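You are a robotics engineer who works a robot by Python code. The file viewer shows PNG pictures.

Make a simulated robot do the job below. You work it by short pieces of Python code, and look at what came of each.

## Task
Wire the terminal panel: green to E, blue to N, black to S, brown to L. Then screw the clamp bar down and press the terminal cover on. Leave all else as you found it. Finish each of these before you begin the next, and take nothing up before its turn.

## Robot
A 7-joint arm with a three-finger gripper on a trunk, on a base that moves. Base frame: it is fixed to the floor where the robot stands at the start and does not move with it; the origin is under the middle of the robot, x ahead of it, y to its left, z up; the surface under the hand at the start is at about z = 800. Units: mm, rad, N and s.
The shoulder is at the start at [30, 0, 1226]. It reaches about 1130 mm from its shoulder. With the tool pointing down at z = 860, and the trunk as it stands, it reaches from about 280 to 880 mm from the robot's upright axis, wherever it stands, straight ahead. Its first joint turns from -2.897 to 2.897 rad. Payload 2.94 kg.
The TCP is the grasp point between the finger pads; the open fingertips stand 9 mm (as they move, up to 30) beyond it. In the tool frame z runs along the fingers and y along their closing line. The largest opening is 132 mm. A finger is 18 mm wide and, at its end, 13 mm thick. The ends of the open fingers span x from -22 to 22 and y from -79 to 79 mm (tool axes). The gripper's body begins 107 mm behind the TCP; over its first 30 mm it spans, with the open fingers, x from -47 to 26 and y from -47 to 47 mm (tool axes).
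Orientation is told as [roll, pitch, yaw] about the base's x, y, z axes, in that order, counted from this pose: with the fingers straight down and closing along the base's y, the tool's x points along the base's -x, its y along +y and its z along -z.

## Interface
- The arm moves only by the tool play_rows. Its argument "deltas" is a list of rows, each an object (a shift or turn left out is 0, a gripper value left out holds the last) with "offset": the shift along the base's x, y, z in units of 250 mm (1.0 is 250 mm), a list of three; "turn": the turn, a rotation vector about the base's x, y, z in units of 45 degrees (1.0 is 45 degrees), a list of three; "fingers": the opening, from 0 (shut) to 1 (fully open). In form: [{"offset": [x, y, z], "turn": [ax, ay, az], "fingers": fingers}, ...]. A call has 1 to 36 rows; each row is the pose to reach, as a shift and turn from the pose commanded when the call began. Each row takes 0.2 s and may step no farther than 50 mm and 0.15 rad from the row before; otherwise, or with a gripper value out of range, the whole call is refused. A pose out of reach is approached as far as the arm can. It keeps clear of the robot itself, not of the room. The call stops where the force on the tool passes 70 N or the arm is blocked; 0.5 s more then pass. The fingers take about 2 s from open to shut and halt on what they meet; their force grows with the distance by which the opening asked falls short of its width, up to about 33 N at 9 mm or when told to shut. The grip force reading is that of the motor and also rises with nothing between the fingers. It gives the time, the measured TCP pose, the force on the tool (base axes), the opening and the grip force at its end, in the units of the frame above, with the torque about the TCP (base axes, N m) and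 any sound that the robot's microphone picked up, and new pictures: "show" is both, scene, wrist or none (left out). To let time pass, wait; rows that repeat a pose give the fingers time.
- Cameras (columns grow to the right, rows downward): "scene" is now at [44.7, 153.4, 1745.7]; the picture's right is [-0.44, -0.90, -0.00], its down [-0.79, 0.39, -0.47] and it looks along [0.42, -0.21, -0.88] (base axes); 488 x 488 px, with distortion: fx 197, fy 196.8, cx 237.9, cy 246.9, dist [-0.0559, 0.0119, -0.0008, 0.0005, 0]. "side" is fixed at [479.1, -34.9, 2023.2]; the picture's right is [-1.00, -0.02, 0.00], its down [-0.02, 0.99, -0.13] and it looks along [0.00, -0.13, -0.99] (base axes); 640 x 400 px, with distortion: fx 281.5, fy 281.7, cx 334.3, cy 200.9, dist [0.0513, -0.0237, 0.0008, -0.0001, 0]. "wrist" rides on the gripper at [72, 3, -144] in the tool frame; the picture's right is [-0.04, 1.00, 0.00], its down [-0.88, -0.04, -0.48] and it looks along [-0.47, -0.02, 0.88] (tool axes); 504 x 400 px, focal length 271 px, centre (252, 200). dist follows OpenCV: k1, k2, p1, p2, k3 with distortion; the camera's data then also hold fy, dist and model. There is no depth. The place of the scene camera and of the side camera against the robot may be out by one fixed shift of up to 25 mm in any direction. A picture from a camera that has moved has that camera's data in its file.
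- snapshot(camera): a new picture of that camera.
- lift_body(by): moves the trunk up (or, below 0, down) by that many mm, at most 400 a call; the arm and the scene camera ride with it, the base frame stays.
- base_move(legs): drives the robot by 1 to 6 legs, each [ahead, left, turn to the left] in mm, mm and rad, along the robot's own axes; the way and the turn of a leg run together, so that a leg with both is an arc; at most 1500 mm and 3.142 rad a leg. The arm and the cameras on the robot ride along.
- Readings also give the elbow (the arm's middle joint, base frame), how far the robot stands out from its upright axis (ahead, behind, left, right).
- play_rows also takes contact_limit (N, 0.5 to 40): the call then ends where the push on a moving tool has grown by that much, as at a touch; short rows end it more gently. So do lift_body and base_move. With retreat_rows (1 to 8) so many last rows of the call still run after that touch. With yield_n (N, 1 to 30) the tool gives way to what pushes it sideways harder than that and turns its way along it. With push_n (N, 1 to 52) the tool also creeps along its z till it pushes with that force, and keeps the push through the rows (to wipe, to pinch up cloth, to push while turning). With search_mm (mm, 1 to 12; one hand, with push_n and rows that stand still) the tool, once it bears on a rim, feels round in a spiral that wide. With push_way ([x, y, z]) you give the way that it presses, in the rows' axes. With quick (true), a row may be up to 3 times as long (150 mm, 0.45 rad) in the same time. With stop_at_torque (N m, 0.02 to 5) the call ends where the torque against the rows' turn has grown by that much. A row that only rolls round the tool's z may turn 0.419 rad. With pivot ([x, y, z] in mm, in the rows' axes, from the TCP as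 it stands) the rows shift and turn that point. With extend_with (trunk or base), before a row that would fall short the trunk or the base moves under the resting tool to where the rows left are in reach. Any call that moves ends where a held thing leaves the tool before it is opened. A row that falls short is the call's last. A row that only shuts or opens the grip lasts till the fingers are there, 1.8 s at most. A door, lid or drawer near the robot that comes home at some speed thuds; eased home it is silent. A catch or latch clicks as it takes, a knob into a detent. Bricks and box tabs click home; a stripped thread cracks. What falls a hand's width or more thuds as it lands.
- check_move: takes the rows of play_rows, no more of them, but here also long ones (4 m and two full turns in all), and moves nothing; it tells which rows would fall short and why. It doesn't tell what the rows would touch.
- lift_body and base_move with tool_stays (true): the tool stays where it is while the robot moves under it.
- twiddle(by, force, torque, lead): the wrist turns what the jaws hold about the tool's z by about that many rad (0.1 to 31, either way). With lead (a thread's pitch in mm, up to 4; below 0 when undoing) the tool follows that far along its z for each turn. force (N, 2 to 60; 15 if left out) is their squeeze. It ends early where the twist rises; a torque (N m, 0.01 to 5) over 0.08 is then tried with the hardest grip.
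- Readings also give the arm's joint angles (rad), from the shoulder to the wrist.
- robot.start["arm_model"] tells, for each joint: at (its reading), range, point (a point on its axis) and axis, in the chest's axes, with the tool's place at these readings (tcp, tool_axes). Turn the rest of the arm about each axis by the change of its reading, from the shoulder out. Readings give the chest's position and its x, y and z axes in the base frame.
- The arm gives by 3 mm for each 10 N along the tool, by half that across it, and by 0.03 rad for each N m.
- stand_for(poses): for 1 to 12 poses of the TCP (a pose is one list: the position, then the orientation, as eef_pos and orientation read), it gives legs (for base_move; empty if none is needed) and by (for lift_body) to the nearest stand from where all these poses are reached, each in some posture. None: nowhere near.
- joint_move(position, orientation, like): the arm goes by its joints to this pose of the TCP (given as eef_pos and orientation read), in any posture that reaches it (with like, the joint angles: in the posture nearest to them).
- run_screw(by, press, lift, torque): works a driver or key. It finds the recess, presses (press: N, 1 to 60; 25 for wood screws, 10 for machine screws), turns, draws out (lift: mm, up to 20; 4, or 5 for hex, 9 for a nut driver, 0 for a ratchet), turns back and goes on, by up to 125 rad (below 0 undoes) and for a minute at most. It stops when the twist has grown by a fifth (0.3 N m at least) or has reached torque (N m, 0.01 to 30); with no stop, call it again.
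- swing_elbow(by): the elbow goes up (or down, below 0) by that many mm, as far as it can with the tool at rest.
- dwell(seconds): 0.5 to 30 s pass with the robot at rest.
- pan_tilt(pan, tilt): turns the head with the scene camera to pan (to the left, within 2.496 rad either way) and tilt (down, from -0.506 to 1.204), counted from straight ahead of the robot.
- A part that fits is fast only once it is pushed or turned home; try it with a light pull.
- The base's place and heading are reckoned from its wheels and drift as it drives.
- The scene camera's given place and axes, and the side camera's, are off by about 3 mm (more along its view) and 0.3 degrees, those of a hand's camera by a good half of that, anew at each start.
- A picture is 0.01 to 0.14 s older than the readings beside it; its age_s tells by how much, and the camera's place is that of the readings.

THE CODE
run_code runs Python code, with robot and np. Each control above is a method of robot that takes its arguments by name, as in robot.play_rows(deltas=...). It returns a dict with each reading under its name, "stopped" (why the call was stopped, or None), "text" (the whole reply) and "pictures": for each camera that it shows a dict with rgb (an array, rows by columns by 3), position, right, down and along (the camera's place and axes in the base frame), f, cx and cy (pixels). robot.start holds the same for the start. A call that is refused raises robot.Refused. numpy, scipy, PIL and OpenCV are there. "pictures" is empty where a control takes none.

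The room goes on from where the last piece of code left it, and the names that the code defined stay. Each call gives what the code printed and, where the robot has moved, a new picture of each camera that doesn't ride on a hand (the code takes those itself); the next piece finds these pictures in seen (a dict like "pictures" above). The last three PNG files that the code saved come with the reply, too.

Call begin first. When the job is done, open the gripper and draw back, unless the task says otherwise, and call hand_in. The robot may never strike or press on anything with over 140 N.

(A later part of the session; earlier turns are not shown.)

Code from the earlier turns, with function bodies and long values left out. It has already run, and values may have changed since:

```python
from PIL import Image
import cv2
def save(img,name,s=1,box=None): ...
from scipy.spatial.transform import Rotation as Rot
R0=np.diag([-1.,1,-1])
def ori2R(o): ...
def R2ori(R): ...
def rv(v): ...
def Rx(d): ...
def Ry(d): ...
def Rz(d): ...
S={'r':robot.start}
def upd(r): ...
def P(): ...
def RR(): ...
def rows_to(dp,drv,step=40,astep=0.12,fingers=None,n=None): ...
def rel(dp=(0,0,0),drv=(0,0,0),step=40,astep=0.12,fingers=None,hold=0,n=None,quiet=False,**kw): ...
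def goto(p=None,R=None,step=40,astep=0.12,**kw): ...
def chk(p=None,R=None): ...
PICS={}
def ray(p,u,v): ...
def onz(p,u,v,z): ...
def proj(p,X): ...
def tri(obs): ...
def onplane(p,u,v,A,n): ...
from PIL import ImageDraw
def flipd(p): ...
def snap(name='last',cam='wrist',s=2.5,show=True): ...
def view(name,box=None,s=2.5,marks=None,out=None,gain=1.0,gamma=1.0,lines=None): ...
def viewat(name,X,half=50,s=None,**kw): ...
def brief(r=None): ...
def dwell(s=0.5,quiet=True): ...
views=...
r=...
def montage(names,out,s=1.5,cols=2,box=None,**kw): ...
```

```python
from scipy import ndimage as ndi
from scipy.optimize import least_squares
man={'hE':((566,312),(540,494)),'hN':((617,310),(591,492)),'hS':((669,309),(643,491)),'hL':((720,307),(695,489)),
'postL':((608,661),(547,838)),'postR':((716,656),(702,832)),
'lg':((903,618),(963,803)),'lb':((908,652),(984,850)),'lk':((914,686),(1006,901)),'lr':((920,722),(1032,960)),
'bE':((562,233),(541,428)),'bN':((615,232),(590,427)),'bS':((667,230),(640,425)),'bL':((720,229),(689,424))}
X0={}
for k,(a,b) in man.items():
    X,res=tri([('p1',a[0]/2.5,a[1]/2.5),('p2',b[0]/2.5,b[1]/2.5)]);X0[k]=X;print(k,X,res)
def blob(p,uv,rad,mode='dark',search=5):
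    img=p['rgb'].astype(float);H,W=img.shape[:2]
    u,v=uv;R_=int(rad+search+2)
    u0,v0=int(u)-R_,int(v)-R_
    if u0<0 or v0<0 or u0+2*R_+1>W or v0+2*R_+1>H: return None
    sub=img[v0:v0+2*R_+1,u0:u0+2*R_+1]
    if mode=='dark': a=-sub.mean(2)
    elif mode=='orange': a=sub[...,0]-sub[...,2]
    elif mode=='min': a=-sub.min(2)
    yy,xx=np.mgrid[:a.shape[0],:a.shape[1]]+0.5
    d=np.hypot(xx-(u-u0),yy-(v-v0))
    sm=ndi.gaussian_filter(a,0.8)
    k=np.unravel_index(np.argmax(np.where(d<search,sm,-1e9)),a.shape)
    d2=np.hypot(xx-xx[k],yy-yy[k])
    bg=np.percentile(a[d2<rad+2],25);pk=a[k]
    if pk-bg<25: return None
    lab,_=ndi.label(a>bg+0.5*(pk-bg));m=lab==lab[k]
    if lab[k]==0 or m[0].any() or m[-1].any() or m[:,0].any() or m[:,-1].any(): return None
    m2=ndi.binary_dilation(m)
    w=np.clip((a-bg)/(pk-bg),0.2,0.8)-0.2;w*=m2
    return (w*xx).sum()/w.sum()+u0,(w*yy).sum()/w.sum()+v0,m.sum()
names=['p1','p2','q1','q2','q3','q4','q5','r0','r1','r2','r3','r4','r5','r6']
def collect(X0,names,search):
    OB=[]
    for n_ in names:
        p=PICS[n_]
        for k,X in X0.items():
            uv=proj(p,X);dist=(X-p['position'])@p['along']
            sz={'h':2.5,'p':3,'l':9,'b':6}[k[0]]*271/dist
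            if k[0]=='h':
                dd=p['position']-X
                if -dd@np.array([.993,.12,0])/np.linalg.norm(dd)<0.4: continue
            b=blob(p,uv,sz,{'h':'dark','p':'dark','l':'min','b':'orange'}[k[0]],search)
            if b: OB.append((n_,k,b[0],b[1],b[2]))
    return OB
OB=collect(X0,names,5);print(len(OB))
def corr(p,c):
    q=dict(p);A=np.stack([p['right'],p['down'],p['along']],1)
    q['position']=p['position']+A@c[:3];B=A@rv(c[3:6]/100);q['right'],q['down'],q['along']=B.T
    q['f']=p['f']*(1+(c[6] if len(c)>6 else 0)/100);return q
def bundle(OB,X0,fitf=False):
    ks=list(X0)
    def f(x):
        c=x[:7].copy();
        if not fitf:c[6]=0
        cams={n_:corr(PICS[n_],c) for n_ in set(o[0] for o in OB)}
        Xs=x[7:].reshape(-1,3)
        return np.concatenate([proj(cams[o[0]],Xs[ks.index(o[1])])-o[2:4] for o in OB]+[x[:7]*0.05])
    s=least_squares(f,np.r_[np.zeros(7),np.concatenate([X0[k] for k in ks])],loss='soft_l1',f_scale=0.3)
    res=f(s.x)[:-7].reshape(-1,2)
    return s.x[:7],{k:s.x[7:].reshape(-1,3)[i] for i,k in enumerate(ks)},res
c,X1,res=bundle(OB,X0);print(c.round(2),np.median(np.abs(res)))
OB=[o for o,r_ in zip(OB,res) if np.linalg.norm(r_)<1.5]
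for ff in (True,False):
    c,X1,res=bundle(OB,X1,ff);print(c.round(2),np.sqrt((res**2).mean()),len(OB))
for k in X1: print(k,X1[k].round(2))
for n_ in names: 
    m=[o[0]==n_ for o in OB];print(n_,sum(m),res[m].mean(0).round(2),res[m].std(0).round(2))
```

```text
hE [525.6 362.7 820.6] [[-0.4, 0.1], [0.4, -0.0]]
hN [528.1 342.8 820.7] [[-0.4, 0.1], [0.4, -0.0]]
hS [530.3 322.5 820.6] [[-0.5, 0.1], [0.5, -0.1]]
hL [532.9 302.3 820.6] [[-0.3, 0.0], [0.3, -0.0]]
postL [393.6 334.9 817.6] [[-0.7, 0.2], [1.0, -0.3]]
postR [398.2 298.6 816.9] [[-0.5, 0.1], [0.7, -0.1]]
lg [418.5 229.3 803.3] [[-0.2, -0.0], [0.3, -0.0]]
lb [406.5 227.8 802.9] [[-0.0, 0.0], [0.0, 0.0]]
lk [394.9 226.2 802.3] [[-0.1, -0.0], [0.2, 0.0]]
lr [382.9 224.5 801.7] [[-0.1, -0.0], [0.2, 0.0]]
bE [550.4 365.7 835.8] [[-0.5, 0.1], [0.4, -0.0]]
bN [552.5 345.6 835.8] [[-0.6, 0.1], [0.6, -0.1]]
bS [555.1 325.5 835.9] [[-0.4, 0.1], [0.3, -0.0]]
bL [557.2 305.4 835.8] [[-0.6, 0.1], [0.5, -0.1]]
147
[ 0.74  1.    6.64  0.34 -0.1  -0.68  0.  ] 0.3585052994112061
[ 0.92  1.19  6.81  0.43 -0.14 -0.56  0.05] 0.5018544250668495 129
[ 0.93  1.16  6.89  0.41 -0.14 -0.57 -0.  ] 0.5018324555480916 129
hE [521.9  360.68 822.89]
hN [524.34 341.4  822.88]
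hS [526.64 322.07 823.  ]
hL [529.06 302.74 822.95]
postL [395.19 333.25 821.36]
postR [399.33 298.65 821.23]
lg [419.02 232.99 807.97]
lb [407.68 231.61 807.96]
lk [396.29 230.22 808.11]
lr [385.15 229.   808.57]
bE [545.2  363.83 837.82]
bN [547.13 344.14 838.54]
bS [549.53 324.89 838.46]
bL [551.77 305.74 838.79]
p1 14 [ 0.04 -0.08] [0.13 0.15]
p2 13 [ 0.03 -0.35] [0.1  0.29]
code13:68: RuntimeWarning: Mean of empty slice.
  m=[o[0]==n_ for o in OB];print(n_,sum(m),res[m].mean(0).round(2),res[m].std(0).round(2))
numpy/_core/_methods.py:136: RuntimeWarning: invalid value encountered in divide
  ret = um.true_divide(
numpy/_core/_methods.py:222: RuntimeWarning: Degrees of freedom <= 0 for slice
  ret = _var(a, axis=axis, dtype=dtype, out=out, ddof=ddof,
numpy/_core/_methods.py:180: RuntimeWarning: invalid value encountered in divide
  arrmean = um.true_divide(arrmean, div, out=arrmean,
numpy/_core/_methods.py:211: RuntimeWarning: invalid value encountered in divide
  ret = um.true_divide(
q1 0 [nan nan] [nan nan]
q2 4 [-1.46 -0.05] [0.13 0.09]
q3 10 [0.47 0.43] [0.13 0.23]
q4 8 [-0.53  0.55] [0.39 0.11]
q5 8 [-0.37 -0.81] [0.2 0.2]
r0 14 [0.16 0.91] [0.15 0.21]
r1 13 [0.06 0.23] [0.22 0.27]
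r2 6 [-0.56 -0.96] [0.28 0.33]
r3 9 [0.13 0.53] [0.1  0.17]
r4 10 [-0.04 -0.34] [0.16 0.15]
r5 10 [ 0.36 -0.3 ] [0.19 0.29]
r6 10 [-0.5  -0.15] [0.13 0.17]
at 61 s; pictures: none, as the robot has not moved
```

```python
for n_ in names:
    p=PICS[n_];R=p['R']
    A=np.stack([p['right'],p['down'],p['along']],1)
    print(n_,(R.T@(p['position']-p['tcp'])).round(2),(R.T@A[:,2]).round(4),(R.T@A[:,0]).round(4))
PICS['p0']['tcp']=np.array([477.8,332.4,1030.2]);PICS['p0']['R']=ori2R([-0.003,0.264,0.118])
names=['p0']+[n for n in names if n!='p0']
def collect(X0,names,search,cams):
    OB=[]
    for n_ in names:
        p=cams[n_]
        for k,X in X0.items():
            uv=proj(p,X);dist=(X-p['position'])@p['along']
            sz={'h':2.5,'p':3,'l':9,'b':6}[k[0]]*271/dist
            if k[0]=='h':
                dd=p['position']-X
                if -dd@np.array([.993,.12,0])/np.linalg.norm(dd)<0.4: continue
            b=blob(p,uv,sz,{'h':'dark','p':'dark','l':'min','b':'orange'}[k[0]],search)
            if b: OB.append((n_,k,b[0],b[1],b[2]))
    return OB
def pert(p,d):
    q=dict(p);Q=rv(d[3:]/1000)
    q['position']=p['tcp']+d[:3]+Q@(p['position']-p['tcp'])
    for a in('right','down','along'):q[a]=Q@p[a]
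    return q
def bundle2(OB,X0,names,sp=0.5,sr=3,fitf=False):
    ks=list(X0);nv=len(names)
    idx={n_:[i for i,o in enumerate(OB) if o[0]==n_] for n_ in names}
    ki=np.array([ks.index(o[1]) for o in OB]);uv=np.array([o[2:4] for o in OB])
    def f(x):
        c=x[:7].copy()
        if not fitf:c[6]=0
        D=x[7:7+6*nv].reshape(-1,6);Xs=x[7+6*nv:].reshape(-1,3)
        out=np.zeros((len(OB),2))
        for j,n_ in enumerate(names):
            if idx[n_]: out[idx[n_]]=proj(pert(corr(PICS[n_],c),D[j]),Xs[ki[idx[n_]]])-uv[idx[n_]]
        return np.concatenate([out.ravel()/0.15,(D/np.array([sp]*3+[sr]*3)).ravel(),x[:7]/np.array([2,2,4,.4,.4,.4,1])])
    s=least_squares(f,np.r_[np.zeros(7+6*nv),np.concatenate([X0[k] for k in ks])],loss='soft_l1',f_scale=2)
    res=f(s.x)[:2*len(OB)].reshape(-1,2)*0.15
    cov=np.linalg.inv(s.jac.T@s.jac)
    return s.x[:7],{k:s.x[7+6*nv:].reshape(-1,3)[i] for i,k in enumerate(ks)},res,s.x[7:7+6*nv].reshape(-1,6),np.sqrt(np.diag(cov))[:7]
OB=collect(X1,names,4,{n_:corr(PICS[n_],c) for n_ in names});print(len(OB))
c2,X2,res,D,sg=bundle2(OB,X1,names)
OB=[o for o,r_ in zip(OB,res) if np.linalg.norm(r_)<0.7];print(len(OB))
c2,X2,res,D,sg=bundle2(OB,X2,names);print(c2.round(2),sg.round(2),np.sqrt((res**2).mean()))
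for k in X2: print(k,X2[k].round(2))
for n_,d in zip(names,D): print(n_,sum(o[0]==n_ for o in OB),d.round(1))
```

```text
p1 [  71.02    2.69 -142.76] [-0.4773 -0.0206  0.8785] [ 4.170e-02 -9.992e-01 -9.000e-04]
p2 [  73.13    2.76 -142.64] [-0.4781 -0.0225  0.878 ] [ 0.0422 -0.9991 -0.0026]
q1 [  72.26    4.28 -143.49] [-0.4761 -0.0192  0.8791] [ 0.0433 -0.9991  0.0015]
q2 [  72.83    3.28 -144.09] [-0.4741 -0.0179  0.8803] [ 0.0417 -0.9991  0.002 ]
q3 [  71.51    3.77 -142.91] [-0.4746 -0.0165  0.8801] [ 0.0416 -0.9991  0.0037]
q4 [  71.2     2.6  -143.11] [-0.474  -0.0199  0.8804] [ 4.230e-02 -9.991e-01  2.000e-04]
q5 [  73.61    3.   -142.08] [-0.4736 -0.0211  0.8805] [ 4.320e-02 -9.991e-01 -7.000e-04]
r0 [  72.33    2.76 -144.83] [-0.4768 -0.0195  0.8788] [ 4.160e-02 -9.992e-01  3.000e-04]
r1 [  70.9     3.38 -142.51] [-0.4749 -0.0209  0.8798] [ 0.0414 -0.9991 -0.0014]
r2 [  72.65    2.64 -143.61] [-0.4742 -0.022   0.8802] [ 0.0439 -0.9991 -0.0014]
r3 [  70.28    3.71 -143.46] [-0.4764 -0.0214  0.879 ] [ 0.0423 -0.9991 -0.0013]
r4 [  72.31    1.6  -143.4 ] [-0.4757 -0.0207  0.8794] [ 4.290e-02 -9.991e-01 -4.000e-04]
r5 [  72.51    2.24 -143.11] [-0.4748 -0.0176  0.8799] [ 0.0403 -0.9992  0.0018]
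r6 [  72.36    3.26 -143.44] [-0.4752 -0.0197  0.8797] [ 4.280e-02 -9.991e-01  8.000e-04]
160
158
[ 0.61  0.52  1.88  0.21  0.01 -0.11  0.  ] [0.36 0.5  0.95 0.11 0.18 0.27 1.  ] 0.04864012755696659
hE [523.85 361.78 821.96]
hN [526.25 341.94 821.96]
hS [528.52 322.06 822.09]
hL [530.93 302.21 822.03]
postL [393.53 334.22 819.77]
postR [397.77 298.41 819.82]
lg [417.78 230.73 806.22]
lb [406.06 229.32 806.22]
lk [394.38 227.92 806.24]
lr [382.61 226.52 806.17]
bE [548.04 364.7  837.35]
bN [550.43 344.83 837.31]
bS [552.81 324.97 837.33]
bL [555.17 305.09 837.35]
p0 10 [-0.1 -0.2 -0.2 -0.   0.4  0.3]
p1 14 [-0.4  0.5  0.6  0.4  1.8 -0.1]
p2 13 [ 0.2 -0.   0.4  0.3  1.  -0. ]
q1 10 [ 0.3 -1.3  0.  -2.2 -1.1 -2. ]
q2 8 [-0.8  0.1 -0.2  0.8  0.3  1.1]
q3 10 [ 0.7 -0.  -0.4  1.4 -0.3 -0.7]
q4 8 [-0.6 -0.4  0.3 -0.4 -0.1  0.9]
q5 10 [ 0.   0.7  0.3  1.3 -0.3 -0.2]
r0 14 [-0.2 -0.1 -0.6  0.   3.1 -0.1]
r1 13 [-0.3  0.2  0.2 -0.4 -0.3 -0.3]
r2 8 [ 0.2 -1.2 -0.2 -1.8 -1.4  0.5]
r3 10 [-0.1  0.7 -0.3 -1.  -0.7  0.5]
r4 10 [ 0.7  0.2  0.2  0.3 -1.9  0.5]
r5 10 [ 0.6  0.4 -0.3 -0.  -0.4 -0.6]
r6 10 [-0.2 -0.2  0.1  0.3  0.   0.9]
at 61 s; pictures: none, as the robot has not moved
```

```python
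CAL=c2.copy();CAL[6]=0;LM={k:v.copy() for k,v in X2.items()}
RAW={n_:PICS[n_] for n_ in names}
for n_,d in zip(names,D): PICS[n_]=pert(corr(RAW[n_],CAL),d)
hv=LM['hE']-LM['hL'];YAW=np.degrees(np.arctan2(-hv[0],hv[1]));print(YAW)
O=(LM['postL']+LM['postR'])/2;O[2]=806.1
RP=Rz(YAW)
def W(a,l=None,z=None):
    v=np.array(a,float) if l is None else np.array([a,l,z],float)
    return O+v@RP.T
def L(X): return (np.array(X,float)-O)@RP
for k in LM: print(k,L(LM[k]).round(2))
# camera in the tool frame
cs=np.array([RAW[n_]['R'].T@(RAW[n_]['position']-RAW[n_]['tcp']) for n_ in names[1:]]).mean(0)
As=Rot.from_matrix([ (lambda M: (lambda u,s,vt:u@vt)(*np.linalg.svd(M)))(RAW[n_]['R'].T@np.stack([RAW[n_]['right'],RAW[n_]['down'],RAW[n_]['along']],1)) for n_ in names[1:]]).mean().as_matrix()
CT=corr(dict(position=cs,right=As[:,0],down=As[:,1],along=As[:,2],f=271.,cx=252.,cy=200.),CAL);print(CT)
def tiles(items,out,half=30,s=8,cols=3,marks=None,lines=None,**kw):
    ims=[]
    for n_,X in items:
        p=PICS[n_];u,v=proj(p,X);u,v=int(round(u)),int(round(v))
        im=view(n_,(u-half,v-half,u+half,v+half),s,marks=marks,lines=lines,out='/tmp/x.bmp',**kw)
        ImageDraw.Draw(im).text((im.width-60,im.height-15),n_,fill=(255,255,255),stroke_width=1,stroke_fill=(0,0,0));ims.append(im)
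    w,h=ims[0].size;rows=(len(ims)+cols-1)//cols
    M=Image.new('RGB',(w*cols,h*rows))
    for i,im in enumerate(ims): M.paste(im,((i%cols)*w,(i//cols)*h))
    M.save(out)
Xk=onz(PICS['p1'],832/2.5,485/2.5,811);print(L(Xk))
tiles([(n_,Xk) for n_ in ['p2','q1','q2','q3','r4','r6']],'a.png',half=40,s=7,gamma=0.8)
Xg=onz(PICS['p1'],255,220,812);print(L(Xg))
tiles([(n_,Xg) for n_ in ['p2','q1','q2','r2','r4','r3']],'b.png',half=40,s=7,gamma=0.8)
```

```text
6.770649065095057
hE [132.67  30.03  15.86]
hN [132.71  10.05  15.86]
hS [132.62  -9.96  15.99]
hL [132.67 -29.95  15.93]
postL [1.000e-02 1.803e+01 1.367e+01]
postR [-1.000e-02 -1.803e+01  1.372e+01]
lg [ 11.89 -87.6    0.12]
lb [ 8.000e-02 -8.761e+01  1.200e-01]
lk [-11.68 -87.63   0.14]
lr [-2.354e+01 -8.763e+01  7.000e-02]
bE [157.03  30.09  31.25]
bN [157.06  10.07  31.21]
bS [157.08  -9.93  31.23]
bL [157.09 -29.95  31.25]
{'position': array([  71.65192109,    2.36910406, -141.34378796]), 'right': array([ 4.13004073e-02, -9.99146656e-01, -4.86781282e-04]), 'down': array([0.87781304, 0.03605229, 0.47764474]), 'along': array([-0.47721959, -0.02015423,  0.87855294]), 'f': np.float64(271.0), 'cx': 252.0, 'cy': 200.0}
[ 61.59482572 -67.37988785   4.9       ]
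[39.21893182  6.32996325  5.9       ]
at 61 s; pictures: a.png, b.png
```

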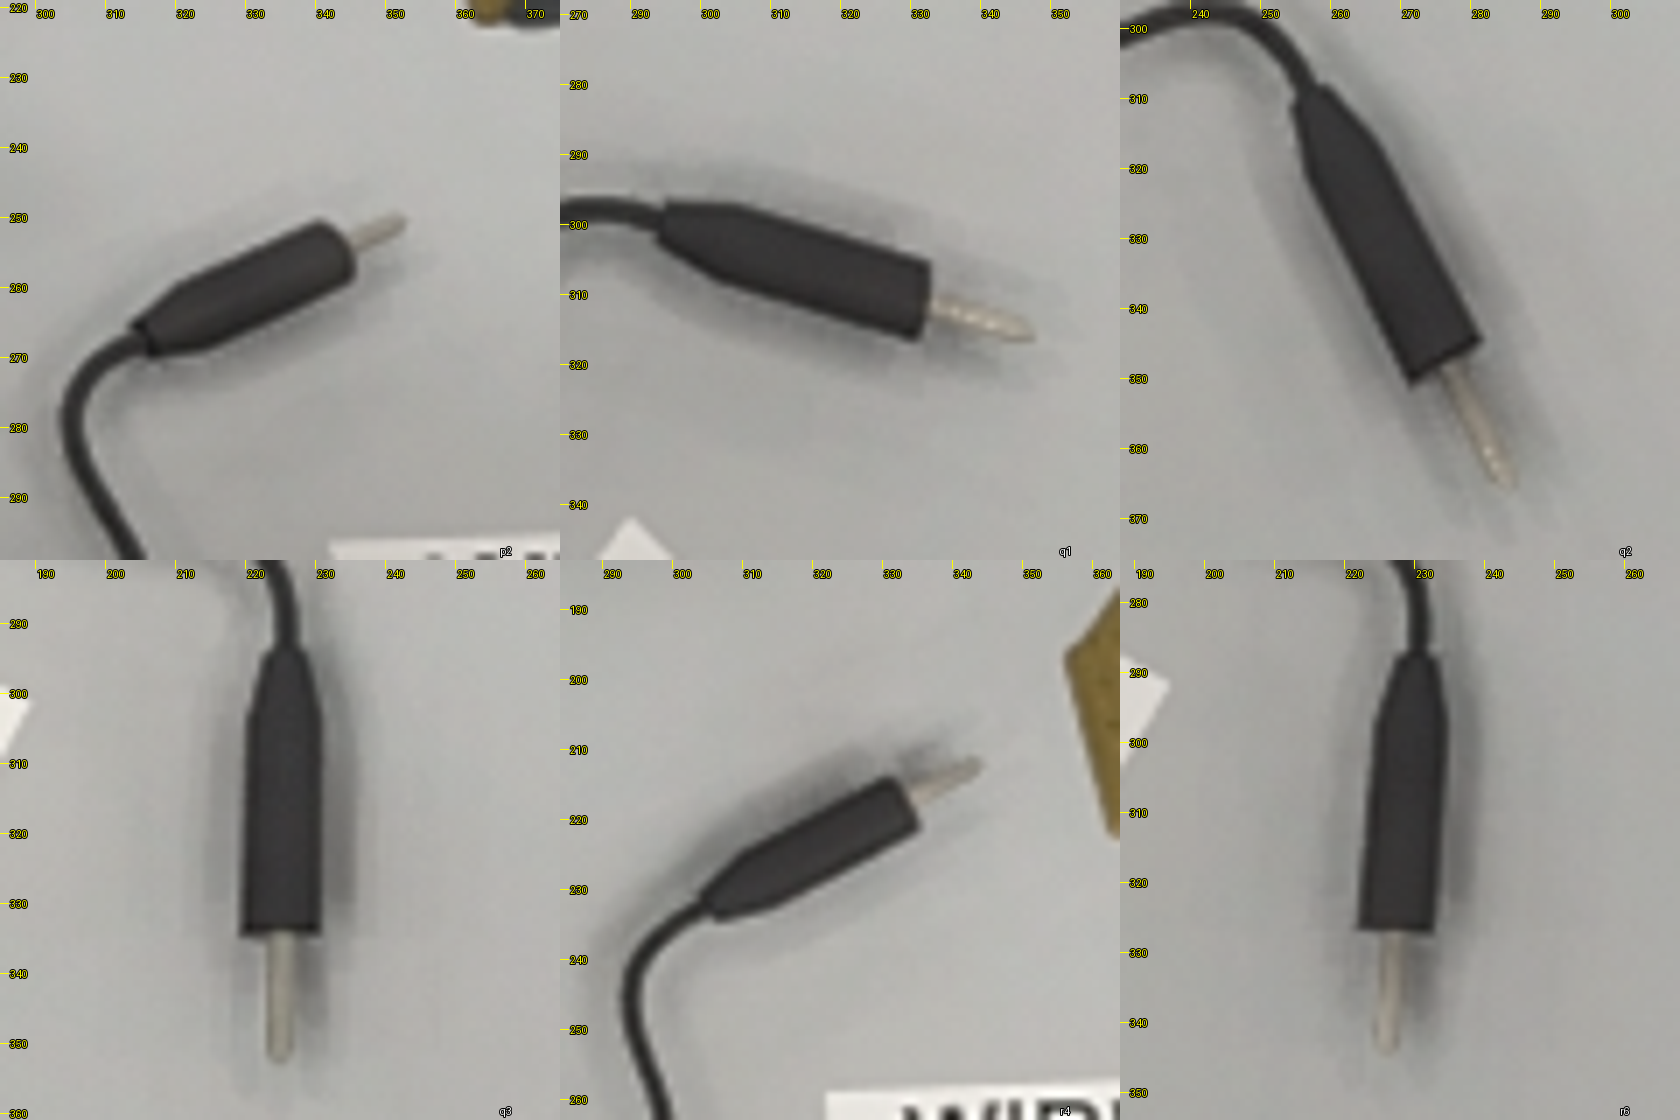

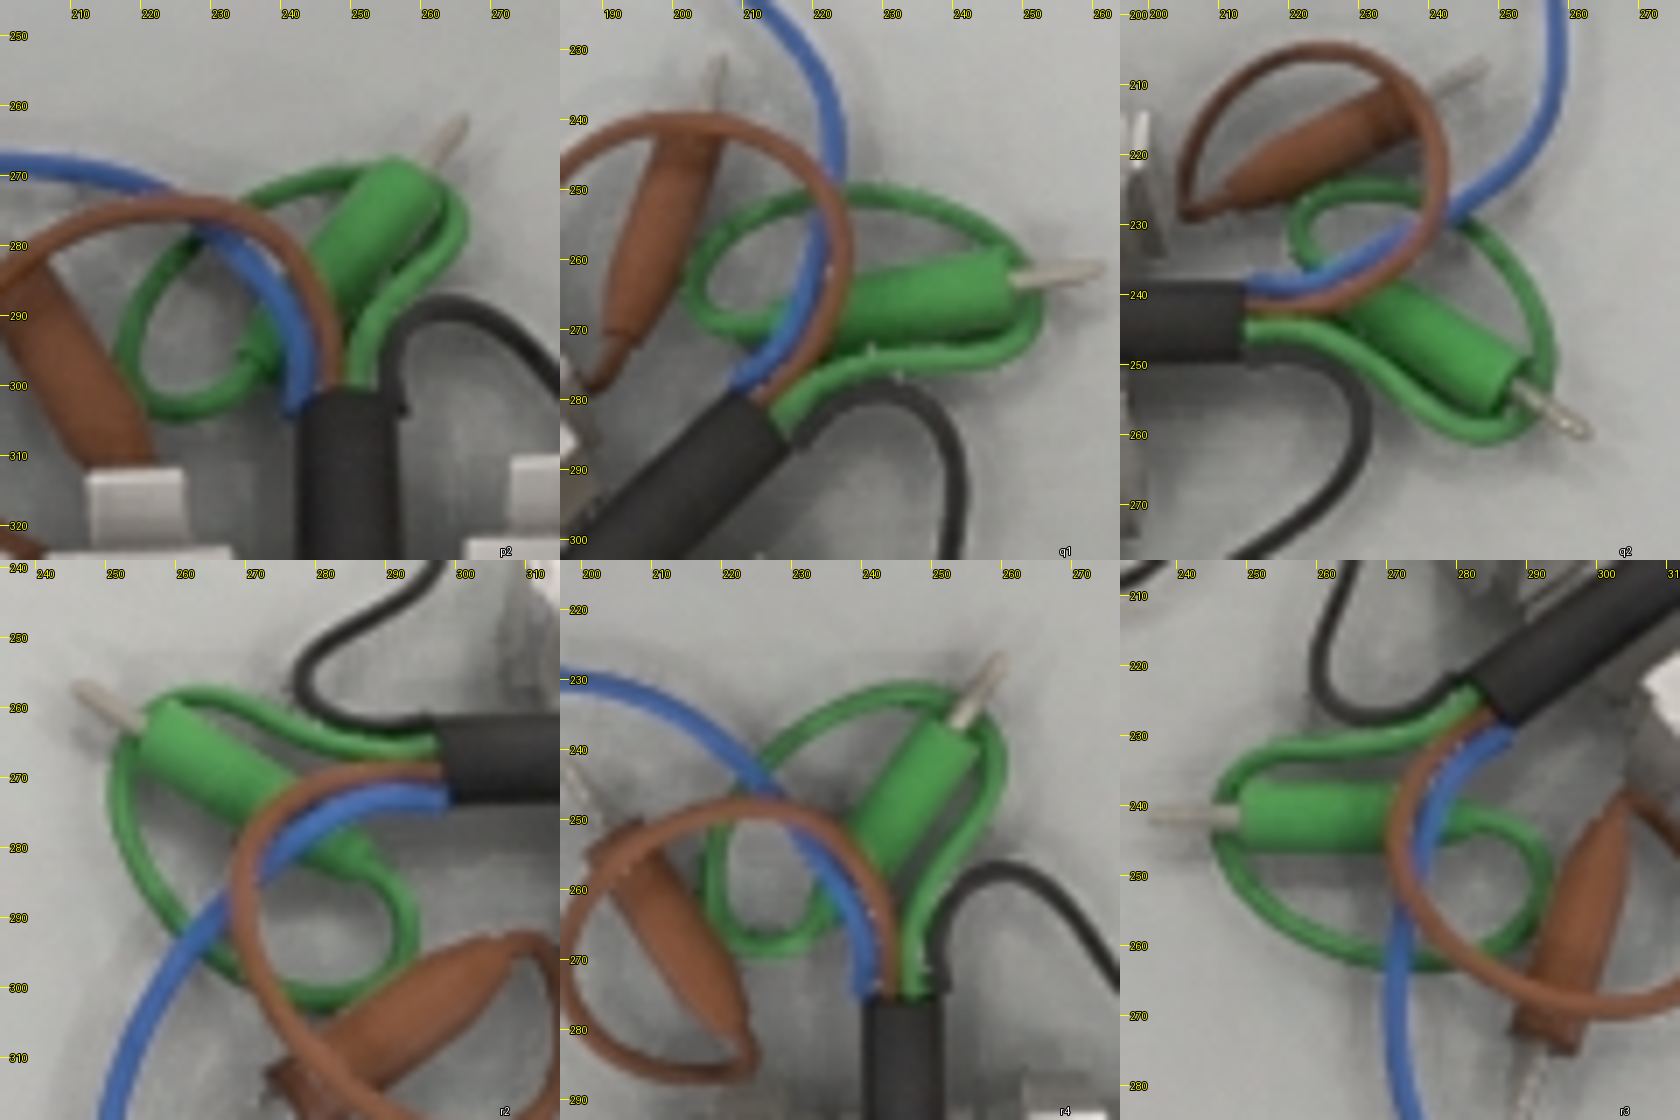

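```python
def tile_uv(items,half,s,cols,pts):
    out=[];w=2*half*s
    for x,y in pts:
        i=int(y//w)*cols+int(x//w);n_,X=items[i];u,v=proj(PICS[n_],X);u,v=int(round(u)),int(round(v))
        out.append((n_,u-half+(x%w)/s,v-half+(y%w)/s))
    return out
def T(items,pts,half=40,s=7,cols=3,label=''):
    X,res=tri(tile_uv(items,half,s,cols,pts));print(label,L(X).round(1),res);return X
ik=[(n_,Xk) for n_ in ['p2','q1','q2','q3','r4','r6']]
ktip=T(ik,[(406,221),(1035,333),(1514,491),(279,1063),(984,764),(1386,1054)],label='ktip')
kfr=T(ik,[(926,301),(1445,364),(280,934),(906,802),(1396,930)],label='kfront')
kta=T(ik,[(140,338),(661,221),(1309,94),(284,650),(707,906),(1417,655)],label='ktail')
print(np.linalg.norm(ktip-kfr),np.linalg.norm(kfr-kta))
ig=[(n_,Xg) for n_ in ['p2','q1','q2','r2','r4','r3']]
gtip=T(ig,[(467,118),(1104,267),(1589,437),(74,686),(1002,652),(1149,815)],label='gtip')
gfr=T(ig,[(1009,277),(1512,383),(950,731),(1243,817)],label='gfront')
gta=T(ig,[(255,355),(362,865)],label='gtail')
print(np.linalg.norm(gtip-gfr),np.linalg.norm(gfr-gta))
sh=T(ig,[(345,400),(762,425),(1246,322),(443,757),(902,997),(1490,700)],label='sheath end')
d=(gtip-gfr);d/=np.linalg.norm(d);print('g dir',d@RP,np.degrees(np.arcsin(d[2])))
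print('dia',11.3*((kfr-PICS['q3']['position'])@PICS['q3']['along'])/271, 3.6*((kfr-PICS['q3']['position'])@PICS['q3']['along'])/271)
```

```text
ktip [ 70.3 -84.7   4.4] [[-0.2, -0.4], [0.2, 0.4], [-0.5, -0.3], [-0.1, 0.3], [-0.4, -0.1], [-0.1, 0.3]]
kfront [ 65.6 -74.9   5.3] [[0.0, -0.2], [0.5, -0.1], [-0.0, 0.1], [-0.3, 0.4], [-0.3, 0.3]]
ktail [ 54.1 -50.5   4.7] [[0.1, -0.1], [-0.2, -0.1], [0.1, 0.1], [0.2, 0.1], [-0.1, 0.3], [-0.1, 0.1]]
10.912836478203053 26.92006686470152
gtip [ 60.6 -13.8   4.9] [[-0.5, 0.1], [0.0, 0.0], [0.4, -0.0], [0.1, -0.2], [0.5, 0.3], [0.1, 0.2]]
gfront [52.1 -6.9  5.6] [[-0.2, 0.3], [0.1, -0.2], [0.1, -0.3], [0.1, -0.1]]
gtail [31.1  9.2  5.1] [[-0.3, 0.3], [-0.3, -0.4]]
10.982713690158748 26.415715019662056
sheath end [21.9 -0.2 10. ] [[0.5, 1.5], [-0.2, -1.0], [-0.3, -0.6], [-0.4, -0.3], [0.0, 0.2], [-0.9, 0.0]]
g dir [ 0.77861899 -0.62425165 -0.06373652] -3.6543108857503106
dia 7.631866388946456 2.431391061965243
at 61 s; pictures: none, as the robot has not moved
```

```python
def snap(name='last',cam='wrist',s=2.5,show=False,loc=False):
    p=robot.snapshot(camera=cam)['pictures'][cam]
    if cam=='wrist': p=corr(flipd(p),CAL)
    p['tcp']=P(); p['R']=RR(); p['w']=S['r']['grip_width']
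    PICS[name]=p
    if show: view(name,s=s)
    return p
def grip(w,**kw):
    f=float(np.clip(w/132.2,0,1))
    r=upd(robot.play_rows(deltas=[{'fingers':f}],**kw)); brief(r); return r
goto(W(70,0,110),RP@R0)
for w in (40,20,8,0):
    grip(w);dwell(0.5);snap('f%d'%w)
montage(['f40','f20','f8','f0'],'m.png',s=3.2,box=(130,40,380,290))
```

```text
t 65.1 p [466.5, 323.6, 916.2] o [-0.01, 0.005, 0.12] F [1.0, 0.6, 0.8] T [0.04, 0.02, 0.03] w 132.2 gf 0.0  
t 67.1 p [466.4, 323.8, 916.1] o [-0.003, 0.003, 0.12] F [0.2, 0.6, -0.3] T [0.0, 0.0, 0.03] w 39.6 gf 0.1  [('mean force', [0.09, 0.16, -0.11])]
t 68.9 p [466.1, 325.0, 916.3] o [-0.003, 0.005, 0.12] F [-0.4, 0.3, -0.1] T [0.01, 0.01, 0.03] w 19.8 gf 0.1  [('mean force', [0.0, 0.11, -0.1])]
t 70.3 p [465.9, 325.9, 916.2] o [-0.01, 0.005, 0.12] F [0.1, -0.7, 0.2] T [-0.01, 0.03, -0.02] w 7.5 gf 0.0  [('mean force', [-0.23, -0.47, 0.1])]
t 71.5 p [464.9, 324.1, 916.9] o [-0.01, 0.006, 0.12] F [0.5, 0.2, -0.4] T [0.0, 0.03, 0.01] w 0.0 gf 20.8  [('mean force', [-0.25, -0.06, 0.15])]
at 72 s; pictures: scene, side, m.png
```

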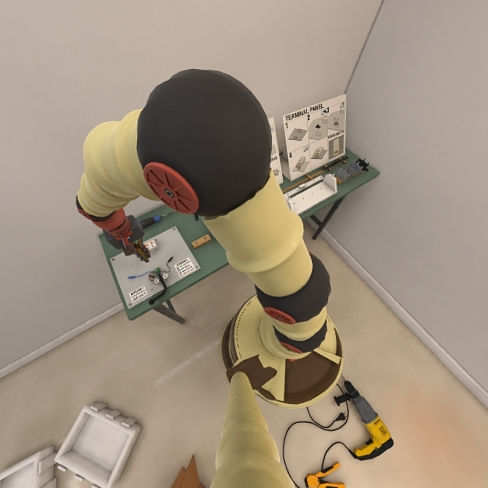

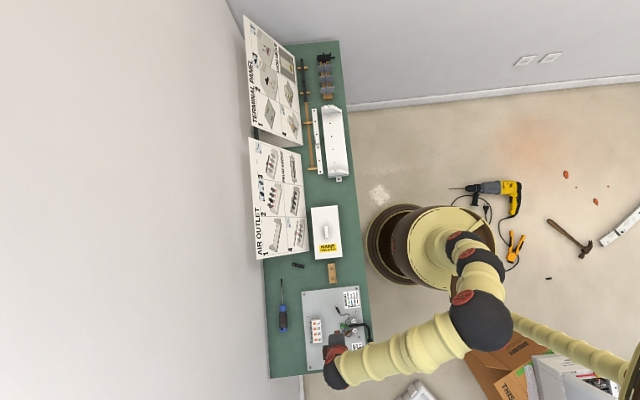

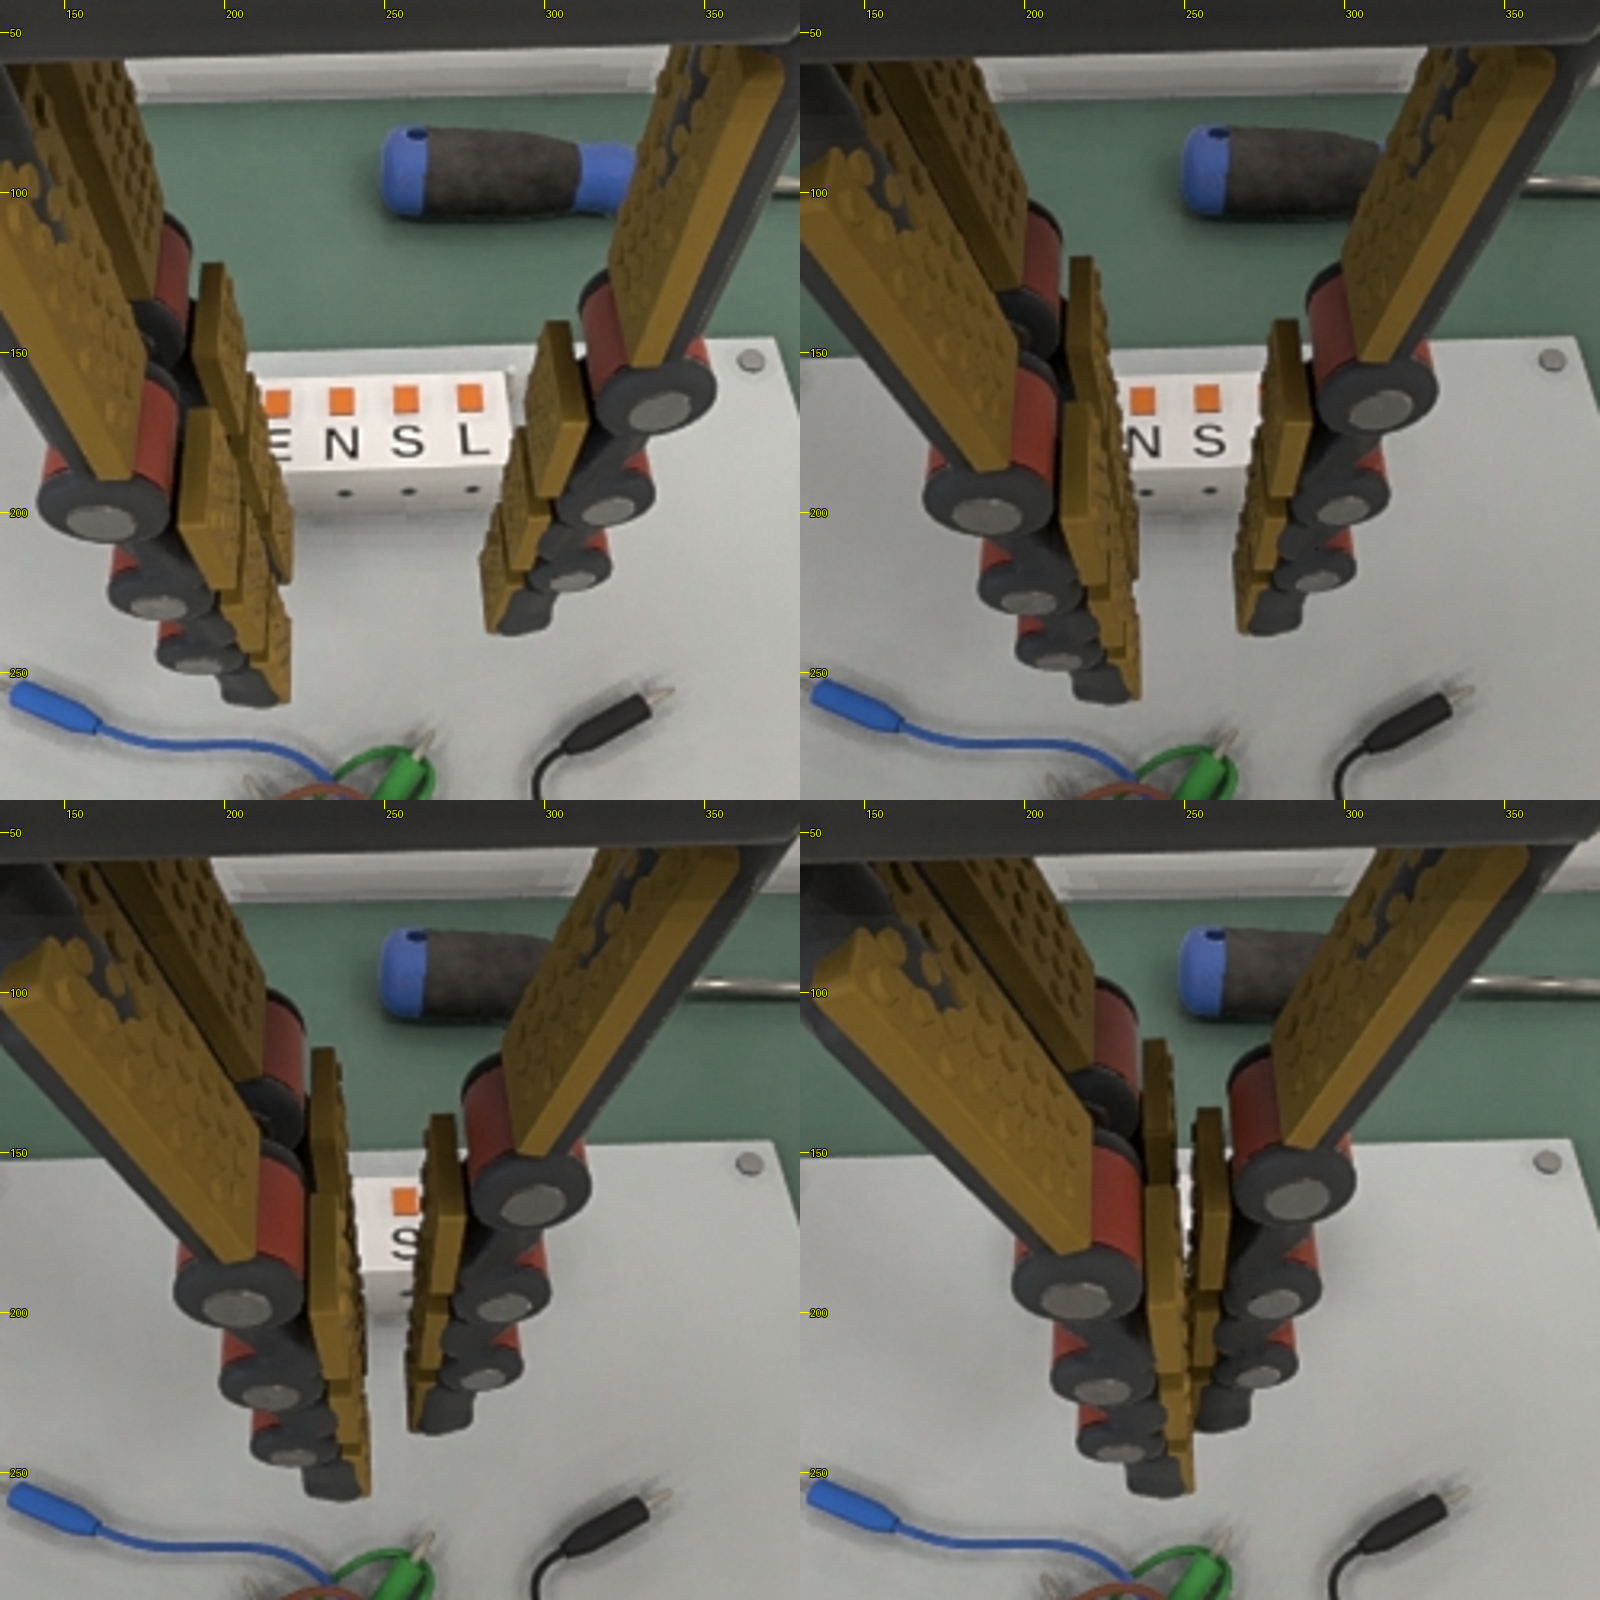

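```python
def tray(u,v,axis,val):
    o,d=ray(CT,u,v);return (o+d*(val-o[axis])/d[axis]).round(1)
for nm,(x,y),xv,yv in [('LR rear',(289,702),22,19.8),('LR front',(290,625),4,19.8),('LF rear',(290,583),-4,19.8),('LF front',(293,520),-22,19.8),('R rear',(486,632),9,-19.8),('R front',(479,562),-9,-19.8)]:
    u,v=130+x/3.2,40+y/3.2
    print(nm,tray(u,v,0,xv),tray(u,v,1,yv))
PICS['tmp']=dict(PICS['f40']);PICS['tmp'].update({k:CT[k] for k in('position','right','down','along')})
view('tmp',(180,170,330,275),9,out='a.png',gamma=0.7)
PICS['tmp']['rgb']=PICS['r0']['rgb']
view('tmp',(60,130,170,270),7,out='b.png',gamma=0.7)
```

```text
LR rear [22.  20.3 27.2] [23.4 19.8 22.6]
LR front [ 4.  20.8 31.8] [ 7.7 19.8 22.3]
LF rear [-4.  20.5 27.9] [-0.9 19.8 21.1]
LF front [-22.   20.6  33.2] [-17.7  19.8  25.2]
R rear [  9.  -20.   27.2] [  9.5 -19.8  25.8]
R front [ -9.  -20.6  31.7] [ -6.3 -19.8  25.8]
at 72 s; pictures: a.png, b.png
```

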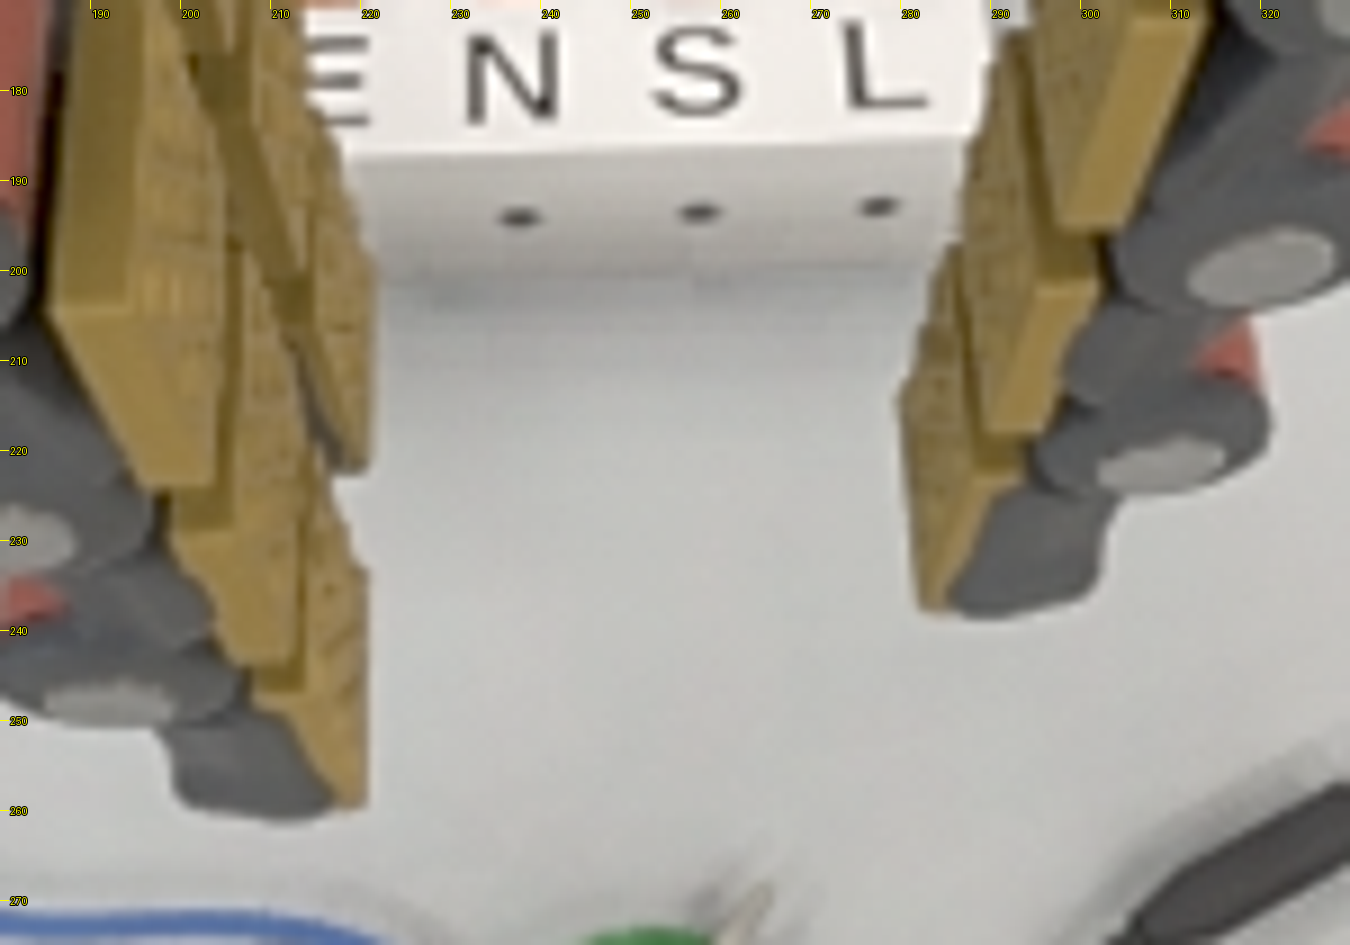

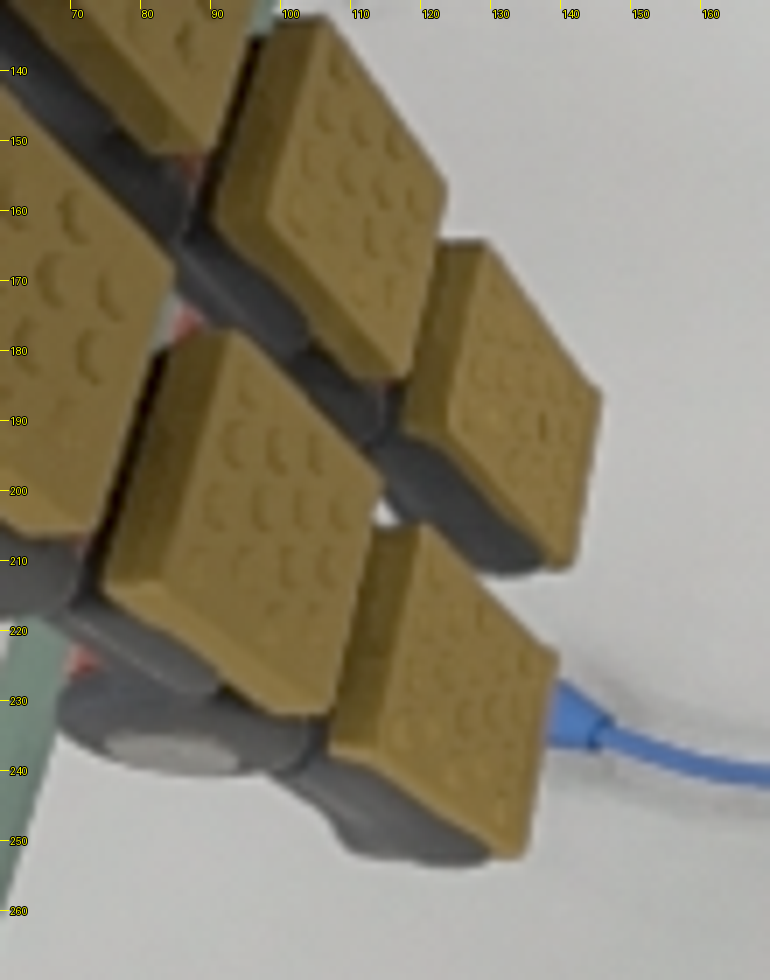

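```python
for nm,(x,y) in [('LR rear',(524,856)),('LR front',(559,656)),('LF rear',(573,569)),('LF front',(602,398)),('LR up rear',(376,752)),('LR up front',(424,524))]:
    print(nm,tray(60+x/7,130+y/7,1,66.1))
for nm,(x,y) in [('LR rear',(366,806)),('LR front',(368,570)),('LF rear',(368,472)),('LF front',(377,262)),('R rear',(919,610)),('R front',(897,400))]:
    print(nm,tray(180+x/9,170+y/9,2,29.5))
grip(8)
goto(W(95,-60,50),RP@R0);dwell(0.5)
r=rel([0,0,-25],step=2,contact_limit=3)
dwell(1,False);print(L(P()))
rel([0,0,30])
```

```text
LR rear [22.1 66.1  6.4]
LR front [ 4.5 66.1  6.6]
LF rear [-3.6 66.1  6.5]
LF front [-20.9  66.1   6.5]
LR up rear [ 23.1  66.1 -19.6]
LR up front [  5.7  66.1 -19.7]
LR rear [21.4 20.3 29.5]
LR front [ 3.5 20.4 29.5]
LF rear [-4.5 20.5 29.5]
LF front [-22.8  20.   29.5]
R rear [  8.3 -20.4  29.5]
R front [ -8.9 -20.4  29.5]
t 73.0 p [465.9, 325.4, 915.5] o [-0.012, 0.006, 0.12] F [-0.6, -0.7, -0.2] T [0.03, 0.01, 0.01] w 8.0 gf 0.2  [('mean force', [0.08, 0.2, -0.09])]
t 74.1 p [495.8, 267.6, 857.2] o [0.005, 0.001, 0.12] F [-0.9, -0.8, 1.1] T [0.01, 0.01, 0.0] w 8.0 gf 0.0  
t 77.9 p [496.0, 266.3, 833.6] o [0.004, 0.001, 0.122] F [0.5, -0.4, 0.8] T [-0.02, 0.03, 0.0] w 8.0 gf 0.0 STOP stopped in row 13: the force on the tool changed by as much as was asked; the commanded pose now lies on the row's line, as far along as the tool got [('stopped in row 13', "the force on the tool changed by as much as was asked; the commanded pose now lies on the row's line, as far along as the tool got")]
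t 78.9 p [496.0, 266.4, 833.8] o [0.004, 0.001, 0.122] F [0.7, -0.3, 0.7] T [0.01, 0.01, 0.02] w 8.0 gf 0.1  [('mean force', [-0.31, 0.0, -0.29])]
[ 93.76470077 -61.39585338  27.7       ]
t 79.7 p [496.1, 268.2, 862.9] o [0.004, 0.002, 0.122] F [0.2, -0.2, -0.7] T [0.0, 0.02, 0.0] w 8.0 gf 0.0
at 80 s; pictures: scene, side
```

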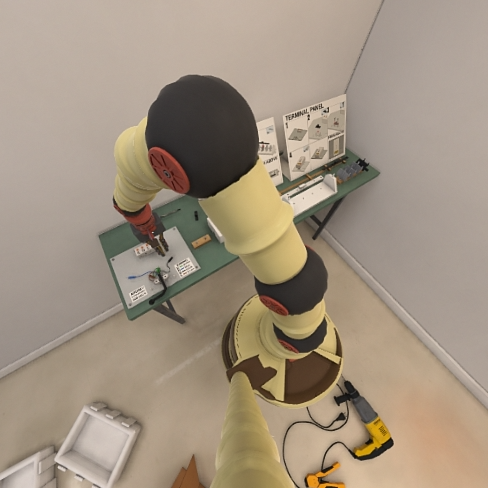

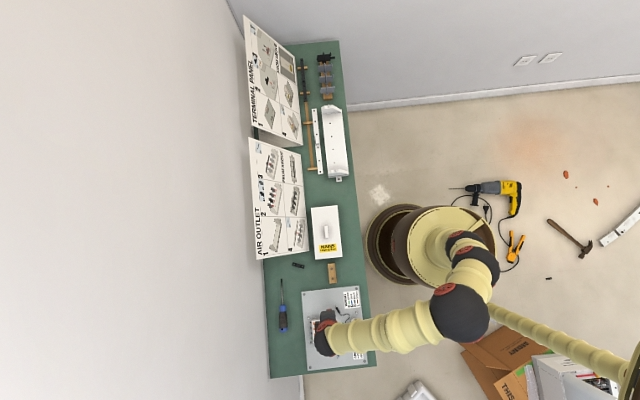

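```python
TIP=27.4
def classes(img):
    f=img.astype(float)+1;r,g,b=f[...,0],f[...,1],f[...,2];s=r+g+b
    green=(g/s>0.40)&(g>r*1.25)&(g>b*1.25)
    blue=(b/s>0.42)&(b>r*1.45)
    brown=(r/s>0.42)&(r>g*1.25)&(g<b*1.55)&(r<170)
    black=(s<230)&~green&~blue&~brown
    return dict(green=green,blue=blue,brown=brown,black=black)
def fingermask(p):
    img=p['rgb'].astype(float)+1;r,g,b=img[...,0],img[...,1],img[...,2]
    m=(g>b*1.5)&(r>g*1.1)&(r<g*1.6)
    m=ndi.binary_opening(m,iterations=1)
    return m
def carve(names,ar=(0,135),lr=(-100,130),zr=(0,26),st=0.75):
    A,Lx,Z=np.meshgrid(np.arange(*ar,st),np.arange(*lr,st),np.arange(*zr,st),indexing='ij')
    pts=W(np.stack([A,Lx,Z],-1).reshape(-1,3))
    cnt={k:np.zeros(len(pts)) for k in('green','blue','brown','black')};bg=np.zeros(len(pts))
    for n_ in names:
        p=PICS[n_];uv=np.floor(proj(p,pts)).astype(int)
        ok=(uv[:,0]>=0)&(uv[:,0]<504)&(uv[:,1]>=0)&(uv[:,1]<400)
        u=np.clip(uv[:,0],0,503);v=np.clip(uv[:,1],0,399)
        cl=classes(p['rgb']);anyc=np.zeros((400,504),bool)
        for k in cl: cnt[k]+=cl[k][v,u]*ok;anyc|=cl[k]
        f=p['rgb'].astype(float);grey=(f.max(2)-f.min(2)<22)&(f.mean(2)>85)
        bg+=grey[v,u]*ok
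    return A,Lx,Z,{k:cnt[k].reshape(A.shape) for k in cnt},bg.reshape(A.shape)
import matplotlib;matplotlib.use('Agg');import matplotlib.pyplot as plt
def wiremap(names,out='map.png',mincnt=None,maxbg=1,ar=(-15,135),lr=(-100,130),zr=(0,26),polys=(),st=0.75,ret=False):
    A,Lx,Z,cnt,bg=carve(names,ar,lr,zr,st)
    mincnt=mincnt or len(names)*0.5
    fig,ax=plt.subplots(1,2,figsize=(18,9*min(1,(ar[1]-ar[0])/(lr[1]-lr[0]))+0.8));res={}
    best=np.max([cnt[k] for k in cnt],0)
    top=np.full(A.shape[:2],np.nan);col=np.ones(A.shape[:2]+(3,))
    cols=dict(green=(0,.6,0),blue=(0,.2,1),brown=(.6,.3,.1),black=(0,0,0))
    for iz in range(A.shape[2]):
        for k in cnt:
            m=(cnt[k][...,iz]>=mincnt)&(bg[...,iz]<=maxbg)&(cnt[k][...,iz]==best[...,iz])
            top[m]=Z[0,0,iz];col[m]=cols[k]
    for k in cnt:
        m=(cnt[k]>=mincnt)&(bg<=maxbg)&(cnt[k]==best);res[k]=np.stack([A[m],Lx[m],Z[m]],1)
    ext=(lr[0],lr[1],ar[0],ar[1])
    ax[0].imshow(col,origin='lower',extent=ext);im=ax[1].imshow(top,origin='lower',extent=ext,cmap='turbo',vmin=zr[0],vmax=zr[1]);plt.colorbar(im,ax=ax[1],fraction=0.03)
    for a in ax:
        a.set_xlim(lr[1],lr[0]);a.grid(alpha=.3)
        for q in polys: a.plot(np.r_[q[:,1],q[0,1]],np.r_[q[:,0],q[0,0]],'m')
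    plt.tight_layout();plt.savefig(out,dpi=90);plt.close()
    return res
VX=wiremap(names[1:],ar=(-15,80),lr=(-45,55),st=0.5)
```

```text
Traceback (most recent call last):
  File "code20", line 28, in <module>
    import matplotlib;matplotlib.use('Agg');import matplotlib.pyplot as plt
    ^^^^^^^^^^^^^^^^^
ModuleNotFoundError: No module named 'matplotlib'
at 80 s; pictures: none, as the robot has not moved
```

```python
def drawmap(res,ar,lr,zr,st,out,polys=(),k=8):
    Wd,Ht=int((lr[1]-lr[0])*k),int((ar[1]-ar[0])*k)
    M=Image.new('RGB',(2*Wd,Ht),(255,255,255));d=ImageDraw.Draw(M)
    cols=dict(green=(0,150,0),blue=(0,50,255),brown=(150,75,25),black=(0,0,0))
    xy=lambda a,l,o=0:((lr[1]-l)*k+o,(ar[1]-a)*k)
    allp=sorted([(p[2],p[0],p[1],c_) for c_ in res for p in res[c_]])
    cm=cv2.applyColorMap(np.arange(256,dtype=np.uint8)[None],cv2.COLORMAP_TURBO)[0][:,::-1]
    for z,a,l,c_ in allp:
        x,y=xy(a,l);h=st*k/2
        d.rectangle([x-h,y-h,x+h,y+h],fill=cols[c_]);d.rectangle([x-h+Wd,y-h,x+h+Wd,y+h],fill=tuple(int(t) for t in cm[int(255*(z-zr[0])/(zr[1]-zr[0]))]))
    for o in(0,Wd):
        for a in range(int(np.ceil(ar[0]/10))*10,int(ar[1]),10):
            d.line([xy(a,lr[0],o),xy(a,lr[1],o)],fill=(200,200,200));d.text(xy(a,lr[1],o),str(a),fill=(0,0,0))
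        for l in range(int(np.ceil(lr[0]/10))*10,int(lr[1]),10):
            d.line([xy(ar[0],l,o),xy(ar[1],l,o)],fill=(200,200,200));d.text(xy(ar[1],l,o),str(l),fill=(0,0,0))
        for q in polys: d.line([xy(p[0],p[1],o) for p in list(q)+[q[0]]],fill=(255,0,255),width=2)
    for z in range(int(zr[0]),int(zr[1]),2):
        x=2*Wd-40;y=Ht-20-(z-zr[0])*7;d.rectangle([x,y,x+14,y+14],fill=tuple(int(t) for t in cm[int(255*(z-zr[0])/(zr[1]-zr[0]))]));d.text((x+16,y),str(z),fill=(0,0,0))
    M.save(out)
def wiremap(names,out='map.png',mincnt=None,maxbg=1,ar=(-15,135),lr=(-100,130),zr=(0,26),polys=(),st=0.75,k=8):
    A,Lx,Z,cnt,bg=carve(names,ar,lr,zr,st)
    mincnt=mincnt or len(names)*0.5
    best=np.max([cnt[k_] for k_ in cnt],0);res={}
    for k_ in cnt:
        m=(cnt[k_]>=mincnt)&(bg<=maxbg)&(cnt[k_]==best);res[k_]=np.stack([A[m],Lx[m],Z[m]],1)
    drawmap(res,ar,lr,zr,st,out,polys,k)
    return res
VX=wiremap(names[1:],ar=(-15,80),lr=(-45,55),st=0.5,mincnt=9,maxbg=0,k=9)
```

```text
at 80 s; pictures: map.png
```

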